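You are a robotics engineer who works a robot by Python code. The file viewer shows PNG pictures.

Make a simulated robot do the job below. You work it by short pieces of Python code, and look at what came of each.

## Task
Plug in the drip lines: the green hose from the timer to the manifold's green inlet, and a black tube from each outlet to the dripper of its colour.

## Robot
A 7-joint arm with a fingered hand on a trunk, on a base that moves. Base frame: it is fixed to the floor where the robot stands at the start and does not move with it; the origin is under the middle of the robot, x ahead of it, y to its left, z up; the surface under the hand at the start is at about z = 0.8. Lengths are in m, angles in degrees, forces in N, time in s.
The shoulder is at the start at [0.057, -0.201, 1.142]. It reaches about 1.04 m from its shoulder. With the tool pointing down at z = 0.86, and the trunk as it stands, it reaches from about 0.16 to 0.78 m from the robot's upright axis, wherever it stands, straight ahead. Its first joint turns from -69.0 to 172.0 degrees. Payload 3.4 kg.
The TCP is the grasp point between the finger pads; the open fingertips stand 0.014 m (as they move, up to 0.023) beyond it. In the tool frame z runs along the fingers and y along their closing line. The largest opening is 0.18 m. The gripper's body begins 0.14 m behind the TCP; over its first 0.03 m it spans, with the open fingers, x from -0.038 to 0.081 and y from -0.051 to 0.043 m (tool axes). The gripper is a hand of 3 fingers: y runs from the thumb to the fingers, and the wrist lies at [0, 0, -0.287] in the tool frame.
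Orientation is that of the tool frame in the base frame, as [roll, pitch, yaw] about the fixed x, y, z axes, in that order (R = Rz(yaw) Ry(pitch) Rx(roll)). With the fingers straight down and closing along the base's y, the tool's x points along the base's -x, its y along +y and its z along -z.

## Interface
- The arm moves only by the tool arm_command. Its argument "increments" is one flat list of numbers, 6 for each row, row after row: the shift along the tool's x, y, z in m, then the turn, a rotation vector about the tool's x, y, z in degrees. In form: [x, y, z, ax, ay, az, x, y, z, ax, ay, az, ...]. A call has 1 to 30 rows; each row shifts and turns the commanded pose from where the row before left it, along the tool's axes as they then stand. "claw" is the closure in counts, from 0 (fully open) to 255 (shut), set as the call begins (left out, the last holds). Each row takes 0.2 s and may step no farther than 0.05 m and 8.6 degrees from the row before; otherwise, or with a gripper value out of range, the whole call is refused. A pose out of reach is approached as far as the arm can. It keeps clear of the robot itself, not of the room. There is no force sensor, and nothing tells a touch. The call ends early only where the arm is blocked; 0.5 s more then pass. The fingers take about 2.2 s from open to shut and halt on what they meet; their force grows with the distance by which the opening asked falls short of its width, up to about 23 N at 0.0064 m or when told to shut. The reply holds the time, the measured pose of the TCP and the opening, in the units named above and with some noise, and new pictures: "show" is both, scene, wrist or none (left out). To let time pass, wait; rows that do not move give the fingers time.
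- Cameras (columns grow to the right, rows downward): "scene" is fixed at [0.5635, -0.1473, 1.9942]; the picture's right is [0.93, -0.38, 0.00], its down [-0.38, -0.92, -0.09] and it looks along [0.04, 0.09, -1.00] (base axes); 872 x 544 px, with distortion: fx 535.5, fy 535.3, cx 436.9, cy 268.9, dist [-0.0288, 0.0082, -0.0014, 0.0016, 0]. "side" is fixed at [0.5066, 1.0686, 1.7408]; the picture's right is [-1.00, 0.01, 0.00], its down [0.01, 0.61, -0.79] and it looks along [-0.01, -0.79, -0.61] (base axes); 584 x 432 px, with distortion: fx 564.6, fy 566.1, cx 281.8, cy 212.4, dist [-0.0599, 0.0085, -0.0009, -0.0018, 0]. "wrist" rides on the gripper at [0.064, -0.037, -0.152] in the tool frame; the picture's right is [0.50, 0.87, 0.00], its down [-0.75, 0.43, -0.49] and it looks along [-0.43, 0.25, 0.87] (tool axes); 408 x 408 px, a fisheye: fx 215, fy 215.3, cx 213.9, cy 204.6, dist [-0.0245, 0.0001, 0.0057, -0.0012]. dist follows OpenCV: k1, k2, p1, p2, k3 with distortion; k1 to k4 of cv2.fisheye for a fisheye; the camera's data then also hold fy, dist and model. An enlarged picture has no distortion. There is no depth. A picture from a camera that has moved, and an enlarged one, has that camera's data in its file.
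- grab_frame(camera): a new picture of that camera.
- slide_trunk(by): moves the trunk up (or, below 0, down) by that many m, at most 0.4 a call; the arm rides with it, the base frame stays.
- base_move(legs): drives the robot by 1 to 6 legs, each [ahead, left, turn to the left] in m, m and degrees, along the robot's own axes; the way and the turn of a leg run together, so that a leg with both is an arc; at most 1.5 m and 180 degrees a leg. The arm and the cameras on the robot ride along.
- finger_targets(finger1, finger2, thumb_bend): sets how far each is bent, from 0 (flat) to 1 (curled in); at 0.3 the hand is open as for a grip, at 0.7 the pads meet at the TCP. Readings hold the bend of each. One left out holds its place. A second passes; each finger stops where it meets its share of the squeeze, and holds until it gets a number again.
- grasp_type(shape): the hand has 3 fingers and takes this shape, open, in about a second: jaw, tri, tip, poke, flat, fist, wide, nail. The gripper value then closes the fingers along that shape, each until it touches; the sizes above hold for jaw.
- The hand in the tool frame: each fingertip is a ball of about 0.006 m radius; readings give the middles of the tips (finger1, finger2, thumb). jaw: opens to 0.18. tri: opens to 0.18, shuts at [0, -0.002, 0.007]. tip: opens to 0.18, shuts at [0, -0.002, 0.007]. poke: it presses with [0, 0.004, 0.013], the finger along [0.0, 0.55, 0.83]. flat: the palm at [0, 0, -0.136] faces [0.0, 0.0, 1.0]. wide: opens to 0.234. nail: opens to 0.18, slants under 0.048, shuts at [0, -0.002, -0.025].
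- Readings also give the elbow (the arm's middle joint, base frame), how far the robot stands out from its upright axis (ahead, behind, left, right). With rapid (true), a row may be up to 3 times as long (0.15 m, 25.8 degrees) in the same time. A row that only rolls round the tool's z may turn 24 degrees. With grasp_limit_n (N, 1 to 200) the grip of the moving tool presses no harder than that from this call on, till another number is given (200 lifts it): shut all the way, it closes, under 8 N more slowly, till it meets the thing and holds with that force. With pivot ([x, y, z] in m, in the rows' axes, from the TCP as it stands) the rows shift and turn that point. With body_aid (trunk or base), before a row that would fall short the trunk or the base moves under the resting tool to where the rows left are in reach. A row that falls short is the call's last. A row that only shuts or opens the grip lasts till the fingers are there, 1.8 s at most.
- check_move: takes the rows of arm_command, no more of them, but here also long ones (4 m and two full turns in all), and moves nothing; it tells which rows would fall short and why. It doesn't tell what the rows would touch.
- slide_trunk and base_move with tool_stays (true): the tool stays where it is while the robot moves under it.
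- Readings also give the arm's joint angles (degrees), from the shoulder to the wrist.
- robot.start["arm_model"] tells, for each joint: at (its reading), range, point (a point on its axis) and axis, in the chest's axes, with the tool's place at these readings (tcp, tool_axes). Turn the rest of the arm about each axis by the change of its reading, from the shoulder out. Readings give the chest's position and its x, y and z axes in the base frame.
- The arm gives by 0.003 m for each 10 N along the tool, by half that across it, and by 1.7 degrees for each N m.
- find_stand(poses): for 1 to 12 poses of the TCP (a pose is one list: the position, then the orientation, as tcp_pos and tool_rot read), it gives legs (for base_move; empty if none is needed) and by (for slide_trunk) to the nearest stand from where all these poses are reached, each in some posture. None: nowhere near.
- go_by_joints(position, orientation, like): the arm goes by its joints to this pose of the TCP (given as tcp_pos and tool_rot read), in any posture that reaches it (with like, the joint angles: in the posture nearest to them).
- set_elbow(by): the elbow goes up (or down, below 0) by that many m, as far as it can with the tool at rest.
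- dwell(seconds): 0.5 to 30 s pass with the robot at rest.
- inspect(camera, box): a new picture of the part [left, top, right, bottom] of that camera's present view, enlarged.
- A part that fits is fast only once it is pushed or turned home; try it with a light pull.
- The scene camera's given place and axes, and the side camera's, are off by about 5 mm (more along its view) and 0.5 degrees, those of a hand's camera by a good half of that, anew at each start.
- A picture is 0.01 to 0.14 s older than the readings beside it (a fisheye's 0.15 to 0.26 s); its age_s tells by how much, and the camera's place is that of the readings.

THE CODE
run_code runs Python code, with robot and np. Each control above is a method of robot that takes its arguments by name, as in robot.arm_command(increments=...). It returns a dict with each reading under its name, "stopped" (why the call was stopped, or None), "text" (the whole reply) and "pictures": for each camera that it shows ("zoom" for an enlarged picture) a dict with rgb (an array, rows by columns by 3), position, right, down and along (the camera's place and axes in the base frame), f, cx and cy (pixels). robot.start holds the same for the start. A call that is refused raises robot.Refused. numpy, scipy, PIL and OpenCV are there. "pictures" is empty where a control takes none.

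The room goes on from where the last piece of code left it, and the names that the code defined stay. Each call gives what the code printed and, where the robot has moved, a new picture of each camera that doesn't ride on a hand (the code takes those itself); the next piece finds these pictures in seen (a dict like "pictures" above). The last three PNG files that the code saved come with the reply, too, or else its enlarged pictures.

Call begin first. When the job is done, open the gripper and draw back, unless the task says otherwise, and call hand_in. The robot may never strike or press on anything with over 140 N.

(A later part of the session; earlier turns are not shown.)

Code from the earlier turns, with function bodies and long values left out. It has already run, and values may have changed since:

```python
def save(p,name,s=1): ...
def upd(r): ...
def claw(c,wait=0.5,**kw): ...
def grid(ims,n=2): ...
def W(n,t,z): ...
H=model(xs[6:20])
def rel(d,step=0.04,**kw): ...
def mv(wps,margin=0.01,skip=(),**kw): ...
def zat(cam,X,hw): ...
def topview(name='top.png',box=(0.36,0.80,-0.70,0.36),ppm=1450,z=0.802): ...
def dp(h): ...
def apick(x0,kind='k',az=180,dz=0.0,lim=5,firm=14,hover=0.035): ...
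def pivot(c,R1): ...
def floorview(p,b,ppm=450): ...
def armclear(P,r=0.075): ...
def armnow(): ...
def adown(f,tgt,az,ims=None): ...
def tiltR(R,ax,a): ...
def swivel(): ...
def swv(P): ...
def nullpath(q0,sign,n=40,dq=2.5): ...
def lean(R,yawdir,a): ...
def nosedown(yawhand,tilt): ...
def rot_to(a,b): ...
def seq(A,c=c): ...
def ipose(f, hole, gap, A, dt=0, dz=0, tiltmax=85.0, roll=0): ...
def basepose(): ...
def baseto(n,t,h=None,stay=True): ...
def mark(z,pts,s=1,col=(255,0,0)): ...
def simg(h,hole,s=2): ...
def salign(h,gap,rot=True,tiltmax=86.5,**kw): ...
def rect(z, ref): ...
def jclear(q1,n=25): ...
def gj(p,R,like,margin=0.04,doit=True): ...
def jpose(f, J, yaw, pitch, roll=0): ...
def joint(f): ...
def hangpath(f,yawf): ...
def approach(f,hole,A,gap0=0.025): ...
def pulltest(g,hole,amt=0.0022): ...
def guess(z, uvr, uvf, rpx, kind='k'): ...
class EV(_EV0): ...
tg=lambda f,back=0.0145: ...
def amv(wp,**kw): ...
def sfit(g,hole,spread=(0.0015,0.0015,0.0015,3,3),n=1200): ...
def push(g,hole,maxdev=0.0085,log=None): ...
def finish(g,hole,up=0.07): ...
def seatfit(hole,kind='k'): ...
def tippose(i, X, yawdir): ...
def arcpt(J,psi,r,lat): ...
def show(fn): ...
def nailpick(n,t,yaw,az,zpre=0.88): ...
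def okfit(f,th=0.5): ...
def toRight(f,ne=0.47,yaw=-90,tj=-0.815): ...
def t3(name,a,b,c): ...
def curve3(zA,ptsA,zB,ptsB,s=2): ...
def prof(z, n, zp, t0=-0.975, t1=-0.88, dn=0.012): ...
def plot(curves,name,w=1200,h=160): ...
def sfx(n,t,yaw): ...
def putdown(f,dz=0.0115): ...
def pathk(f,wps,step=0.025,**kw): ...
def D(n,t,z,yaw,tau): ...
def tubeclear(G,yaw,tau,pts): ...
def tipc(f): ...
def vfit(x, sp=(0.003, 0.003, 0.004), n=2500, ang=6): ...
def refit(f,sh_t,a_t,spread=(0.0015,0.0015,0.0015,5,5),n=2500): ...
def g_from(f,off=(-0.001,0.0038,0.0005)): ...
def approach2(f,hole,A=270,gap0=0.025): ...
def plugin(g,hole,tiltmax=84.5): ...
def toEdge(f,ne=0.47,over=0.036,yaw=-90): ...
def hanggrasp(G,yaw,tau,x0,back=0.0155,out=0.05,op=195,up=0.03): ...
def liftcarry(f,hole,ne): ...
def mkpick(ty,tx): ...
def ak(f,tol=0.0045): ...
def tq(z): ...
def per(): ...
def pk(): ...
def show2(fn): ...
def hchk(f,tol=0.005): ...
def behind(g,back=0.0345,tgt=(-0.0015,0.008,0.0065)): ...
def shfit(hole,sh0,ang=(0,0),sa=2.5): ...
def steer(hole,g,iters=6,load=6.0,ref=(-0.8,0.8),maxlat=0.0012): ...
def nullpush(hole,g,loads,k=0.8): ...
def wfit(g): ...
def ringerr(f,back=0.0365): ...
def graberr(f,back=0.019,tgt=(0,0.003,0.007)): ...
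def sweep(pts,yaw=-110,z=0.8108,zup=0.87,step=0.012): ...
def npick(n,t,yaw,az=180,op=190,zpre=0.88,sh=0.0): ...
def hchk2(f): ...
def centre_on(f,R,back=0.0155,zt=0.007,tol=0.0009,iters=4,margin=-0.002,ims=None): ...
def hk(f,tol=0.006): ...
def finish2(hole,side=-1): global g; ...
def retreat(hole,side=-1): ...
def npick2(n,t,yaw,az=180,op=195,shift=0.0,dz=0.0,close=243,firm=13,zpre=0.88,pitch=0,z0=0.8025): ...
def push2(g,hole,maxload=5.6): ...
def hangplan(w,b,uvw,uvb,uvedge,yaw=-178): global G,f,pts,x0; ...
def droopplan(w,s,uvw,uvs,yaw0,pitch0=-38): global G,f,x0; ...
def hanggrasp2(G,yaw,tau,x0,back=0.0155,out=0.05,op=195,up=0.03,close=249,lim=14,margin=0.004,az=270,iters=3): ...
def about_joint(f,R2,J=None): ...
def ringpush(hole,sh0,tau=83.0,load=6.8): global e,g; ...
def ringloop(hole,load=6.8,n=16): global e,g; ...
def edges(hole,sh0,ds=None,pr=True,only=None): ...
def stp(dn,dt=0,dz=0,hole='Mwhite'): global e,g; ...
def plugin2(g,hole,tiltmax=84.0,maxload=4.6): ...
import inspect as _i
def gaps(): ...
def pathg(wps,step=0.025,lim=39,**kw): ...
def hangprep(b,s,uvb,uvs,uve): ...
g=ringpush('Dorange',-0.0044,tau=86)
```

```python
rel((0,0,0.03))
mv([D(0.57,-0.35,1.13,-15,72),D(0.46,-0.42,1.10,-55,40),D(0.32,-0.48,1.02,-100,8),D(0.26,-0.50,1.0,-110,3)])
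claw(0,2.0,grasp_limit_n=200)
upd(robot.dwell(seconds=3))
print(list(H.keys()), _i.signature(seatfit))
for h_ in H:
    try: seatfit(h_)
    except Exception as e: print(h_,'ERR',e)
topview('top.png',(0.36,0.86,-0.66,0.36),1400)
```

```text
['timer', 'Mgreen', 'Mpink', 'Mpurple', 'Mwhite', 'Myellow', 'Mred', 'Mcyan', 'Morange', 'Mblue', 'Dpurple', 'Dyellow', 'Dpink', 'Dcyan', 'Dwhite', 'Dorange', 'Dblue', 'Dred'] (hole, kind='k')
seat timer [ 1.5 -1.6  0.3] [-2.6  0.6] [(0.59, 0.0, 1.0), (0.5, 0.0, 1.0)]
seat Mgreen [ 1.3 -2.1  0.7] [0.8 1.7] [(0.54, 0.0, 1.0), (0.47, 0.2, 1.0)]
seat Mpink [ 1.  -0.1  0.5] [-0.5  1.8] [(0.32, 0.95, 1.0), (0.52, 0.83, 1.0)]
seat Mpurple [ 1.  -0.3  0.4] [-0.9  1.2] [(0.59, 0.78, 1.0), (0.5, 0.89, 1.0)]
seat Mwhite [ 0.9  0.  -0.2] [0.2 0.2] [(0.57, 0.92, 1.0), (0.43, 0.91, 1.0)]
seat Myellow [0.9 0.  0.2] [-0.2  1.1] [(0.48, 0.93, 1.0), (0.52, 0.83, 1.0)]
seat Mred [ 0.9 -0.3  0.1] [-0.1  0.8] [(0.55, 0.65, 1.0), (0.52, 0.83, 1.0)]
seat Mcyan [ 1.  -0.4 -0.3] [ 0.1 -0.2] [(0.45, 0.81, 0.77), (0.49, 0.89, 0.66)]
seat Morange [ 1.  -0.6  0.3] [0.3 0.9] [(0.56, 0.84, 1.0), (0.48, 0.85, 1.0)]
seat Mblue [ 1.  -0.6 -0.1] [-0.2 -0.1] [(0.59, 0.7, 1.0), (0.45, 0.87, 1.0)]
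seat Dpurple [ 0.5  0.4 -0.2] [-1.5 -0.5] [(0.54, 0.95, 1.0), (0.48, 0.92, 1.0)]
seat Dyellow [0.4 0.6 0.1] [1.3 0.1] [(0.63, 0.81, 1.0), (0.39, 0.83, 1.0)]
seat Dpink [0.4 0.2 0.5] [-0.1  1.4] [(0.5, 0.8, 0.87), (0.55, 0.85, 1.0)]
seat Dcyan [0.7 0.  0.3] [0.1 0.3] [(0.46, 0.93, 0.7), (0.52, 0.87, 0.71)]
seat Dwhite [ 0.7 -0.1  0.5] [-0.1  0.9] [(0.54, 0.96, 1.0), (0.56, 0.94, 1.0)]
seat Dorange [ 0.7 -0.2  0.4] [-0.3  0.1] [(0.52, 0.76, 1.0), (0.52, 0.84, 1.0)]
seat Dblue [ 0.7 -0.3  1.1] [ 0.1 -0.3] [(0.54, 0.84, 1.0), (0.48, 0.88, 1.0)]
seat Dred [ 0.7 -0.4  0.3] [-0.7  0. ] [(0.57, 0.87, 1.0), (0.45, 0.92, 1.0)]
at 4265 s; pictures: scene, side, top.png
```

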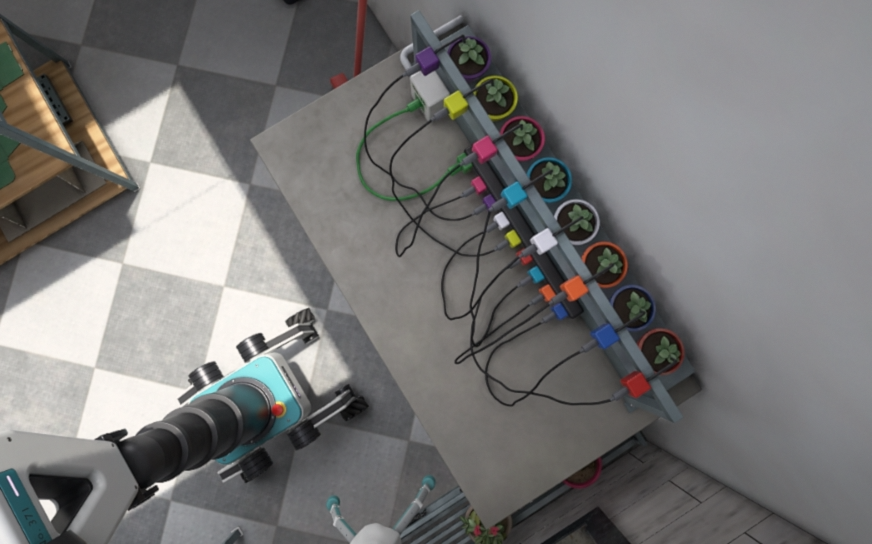

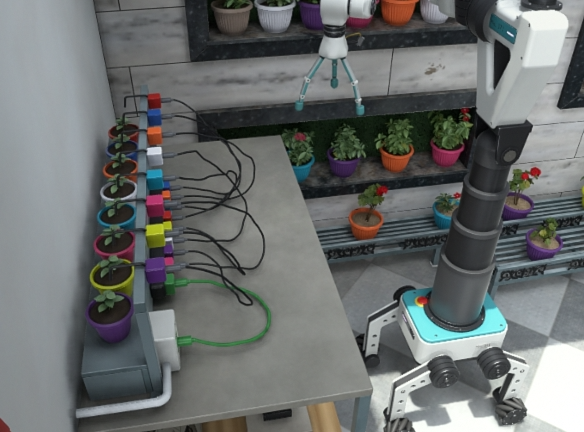

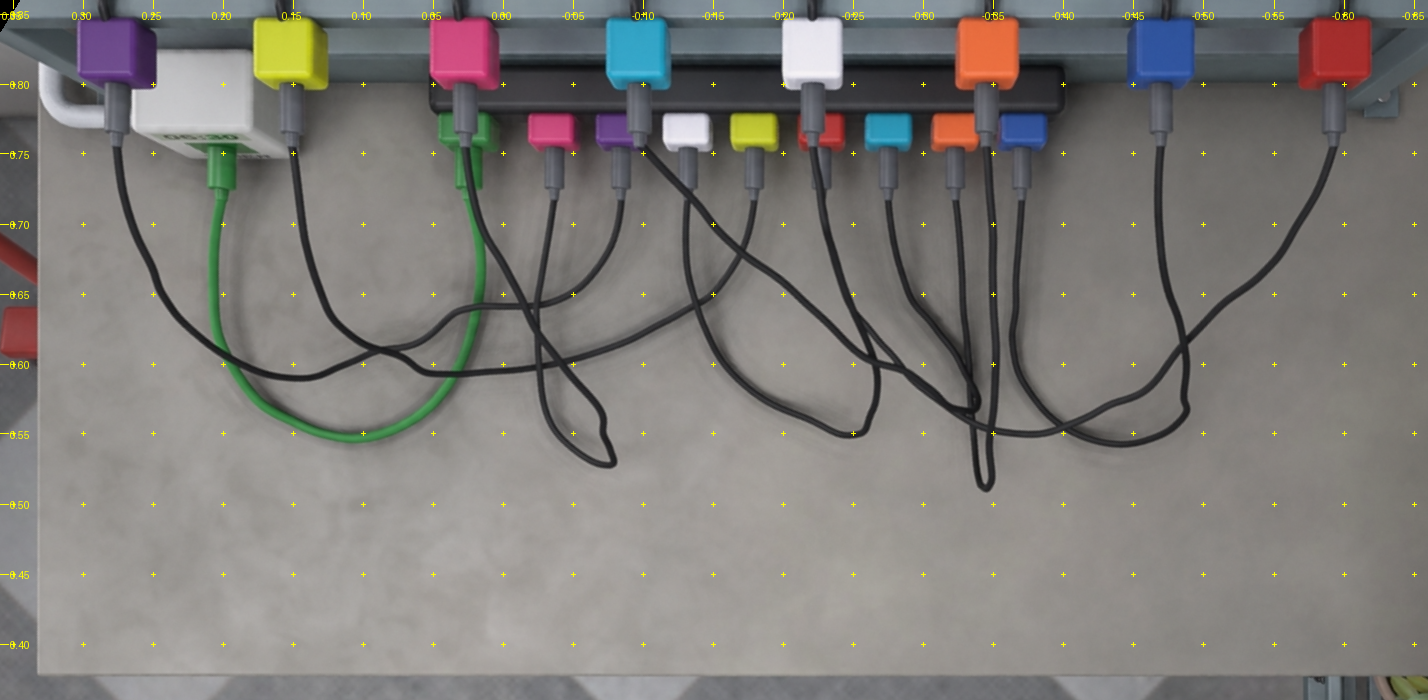

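```python
seatfit('timer','g'); seatfit('Mgreen','g')
a1=zat('scene',W(0.735,0.185,0.84),30); a2=zat('side',W(0.735,0.185,0.84),30); a3=zat('scene',W(0.735,0.01,0.84),30); a4=zat('side',W(0.735,0.01,0.84),30)
save(grid([a1,a2,a3,a4]),'green.png')
P0=robot.start['pictures']
s1=robot.grab_frame(camera='scene')['pictures']['scene']; b1=robot.grab_frame(camera='side')['pictures']['side']
save(grid([P0['scene'],P0['side'],s1,b1]) if 'side' in P0 else grid([P0['scene'],s1]),'cmp.png')
```

```text
seat timer [ 1.5  0.7 -0.9] [-0.8 -0.1] [(0.65, 1.0, 1.0), (0.57, 1.0, 1.0)]
seat Mgreen [0.8 0.8 0.5] [1.3 0.2] [(0.61, 1.0, 1.0), (0.52, 0.8, 1.0)]
at 4265 s; pictures: green.png, cmp.png
```

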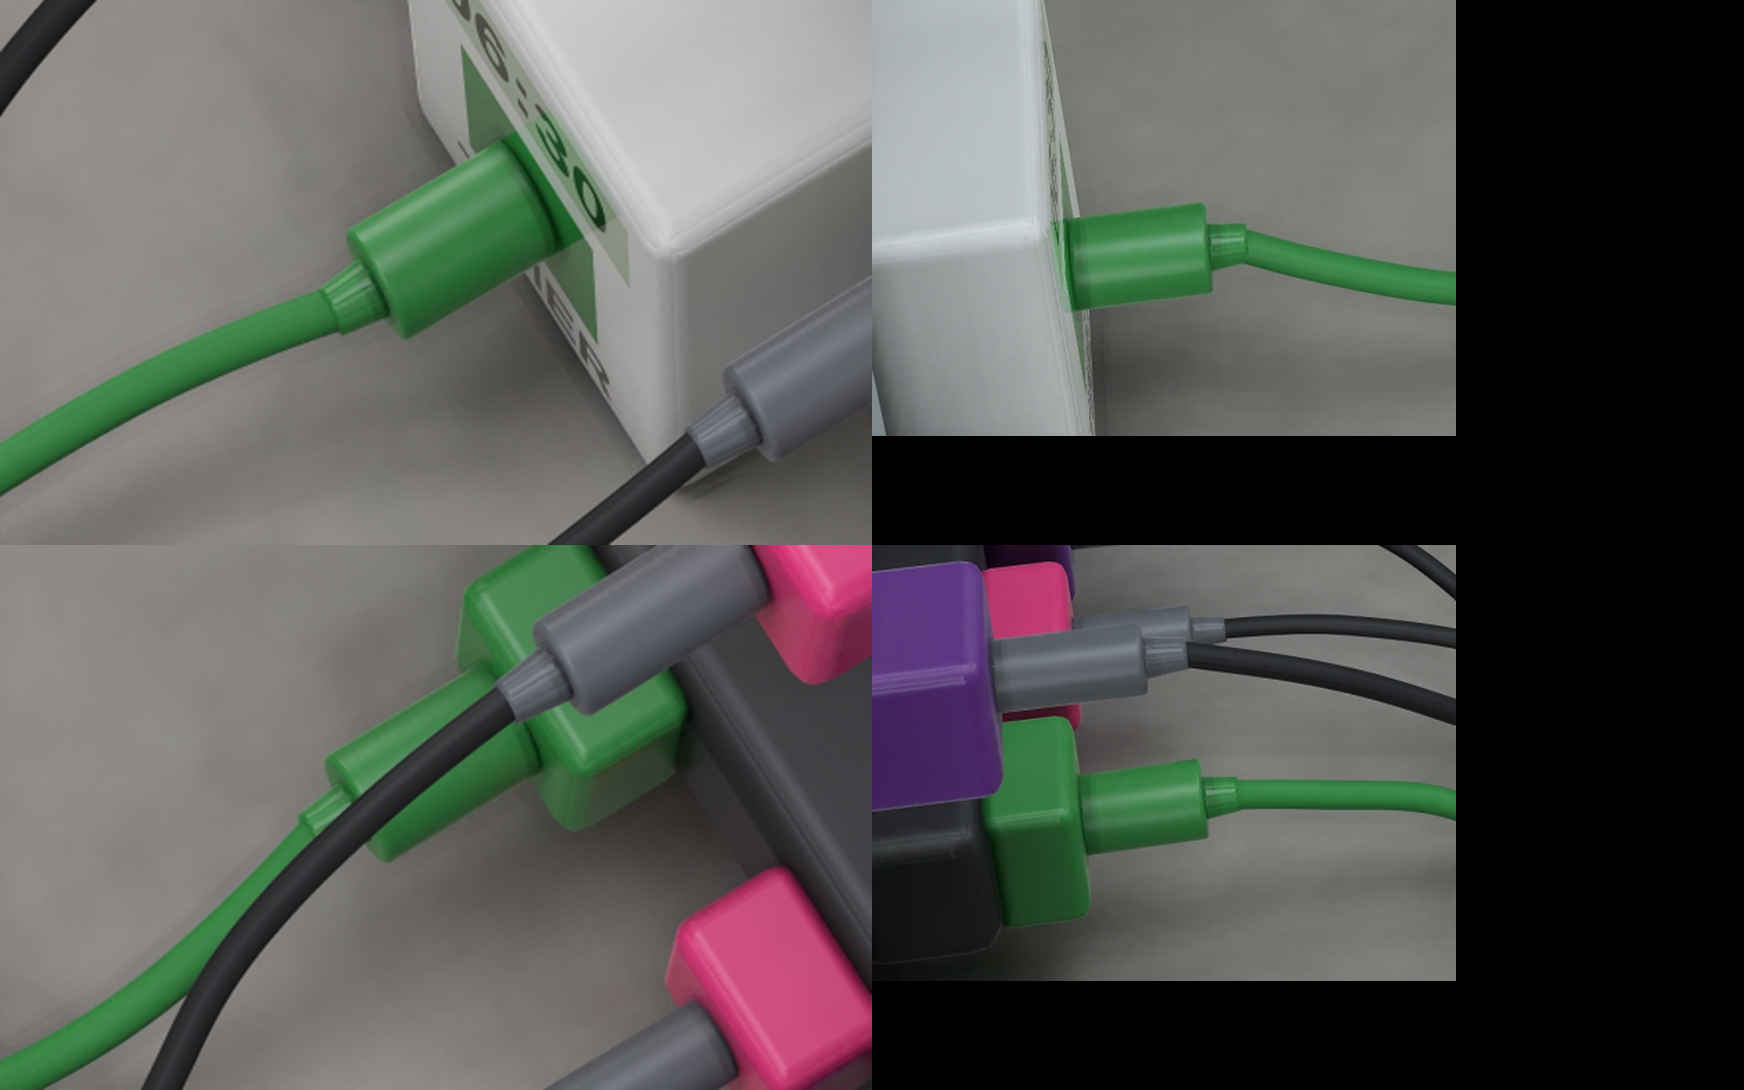

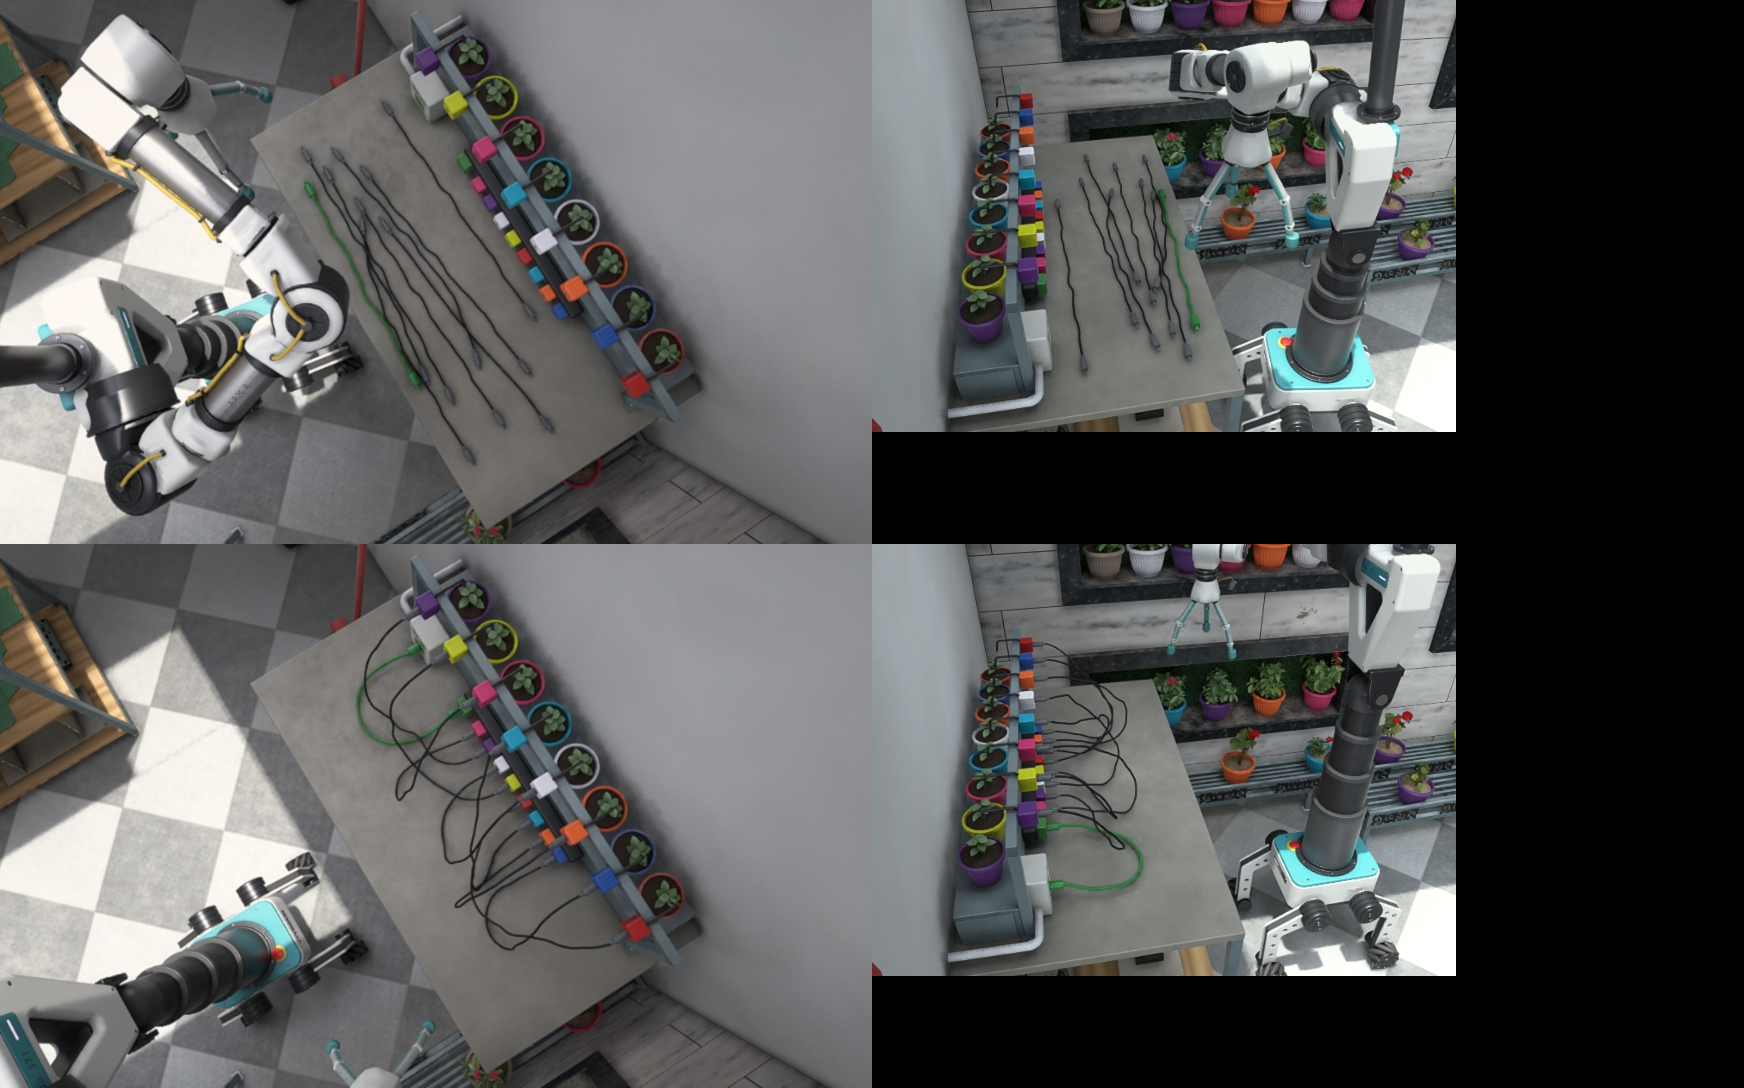

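Request:
hand_in()

```text
Handed in.
```

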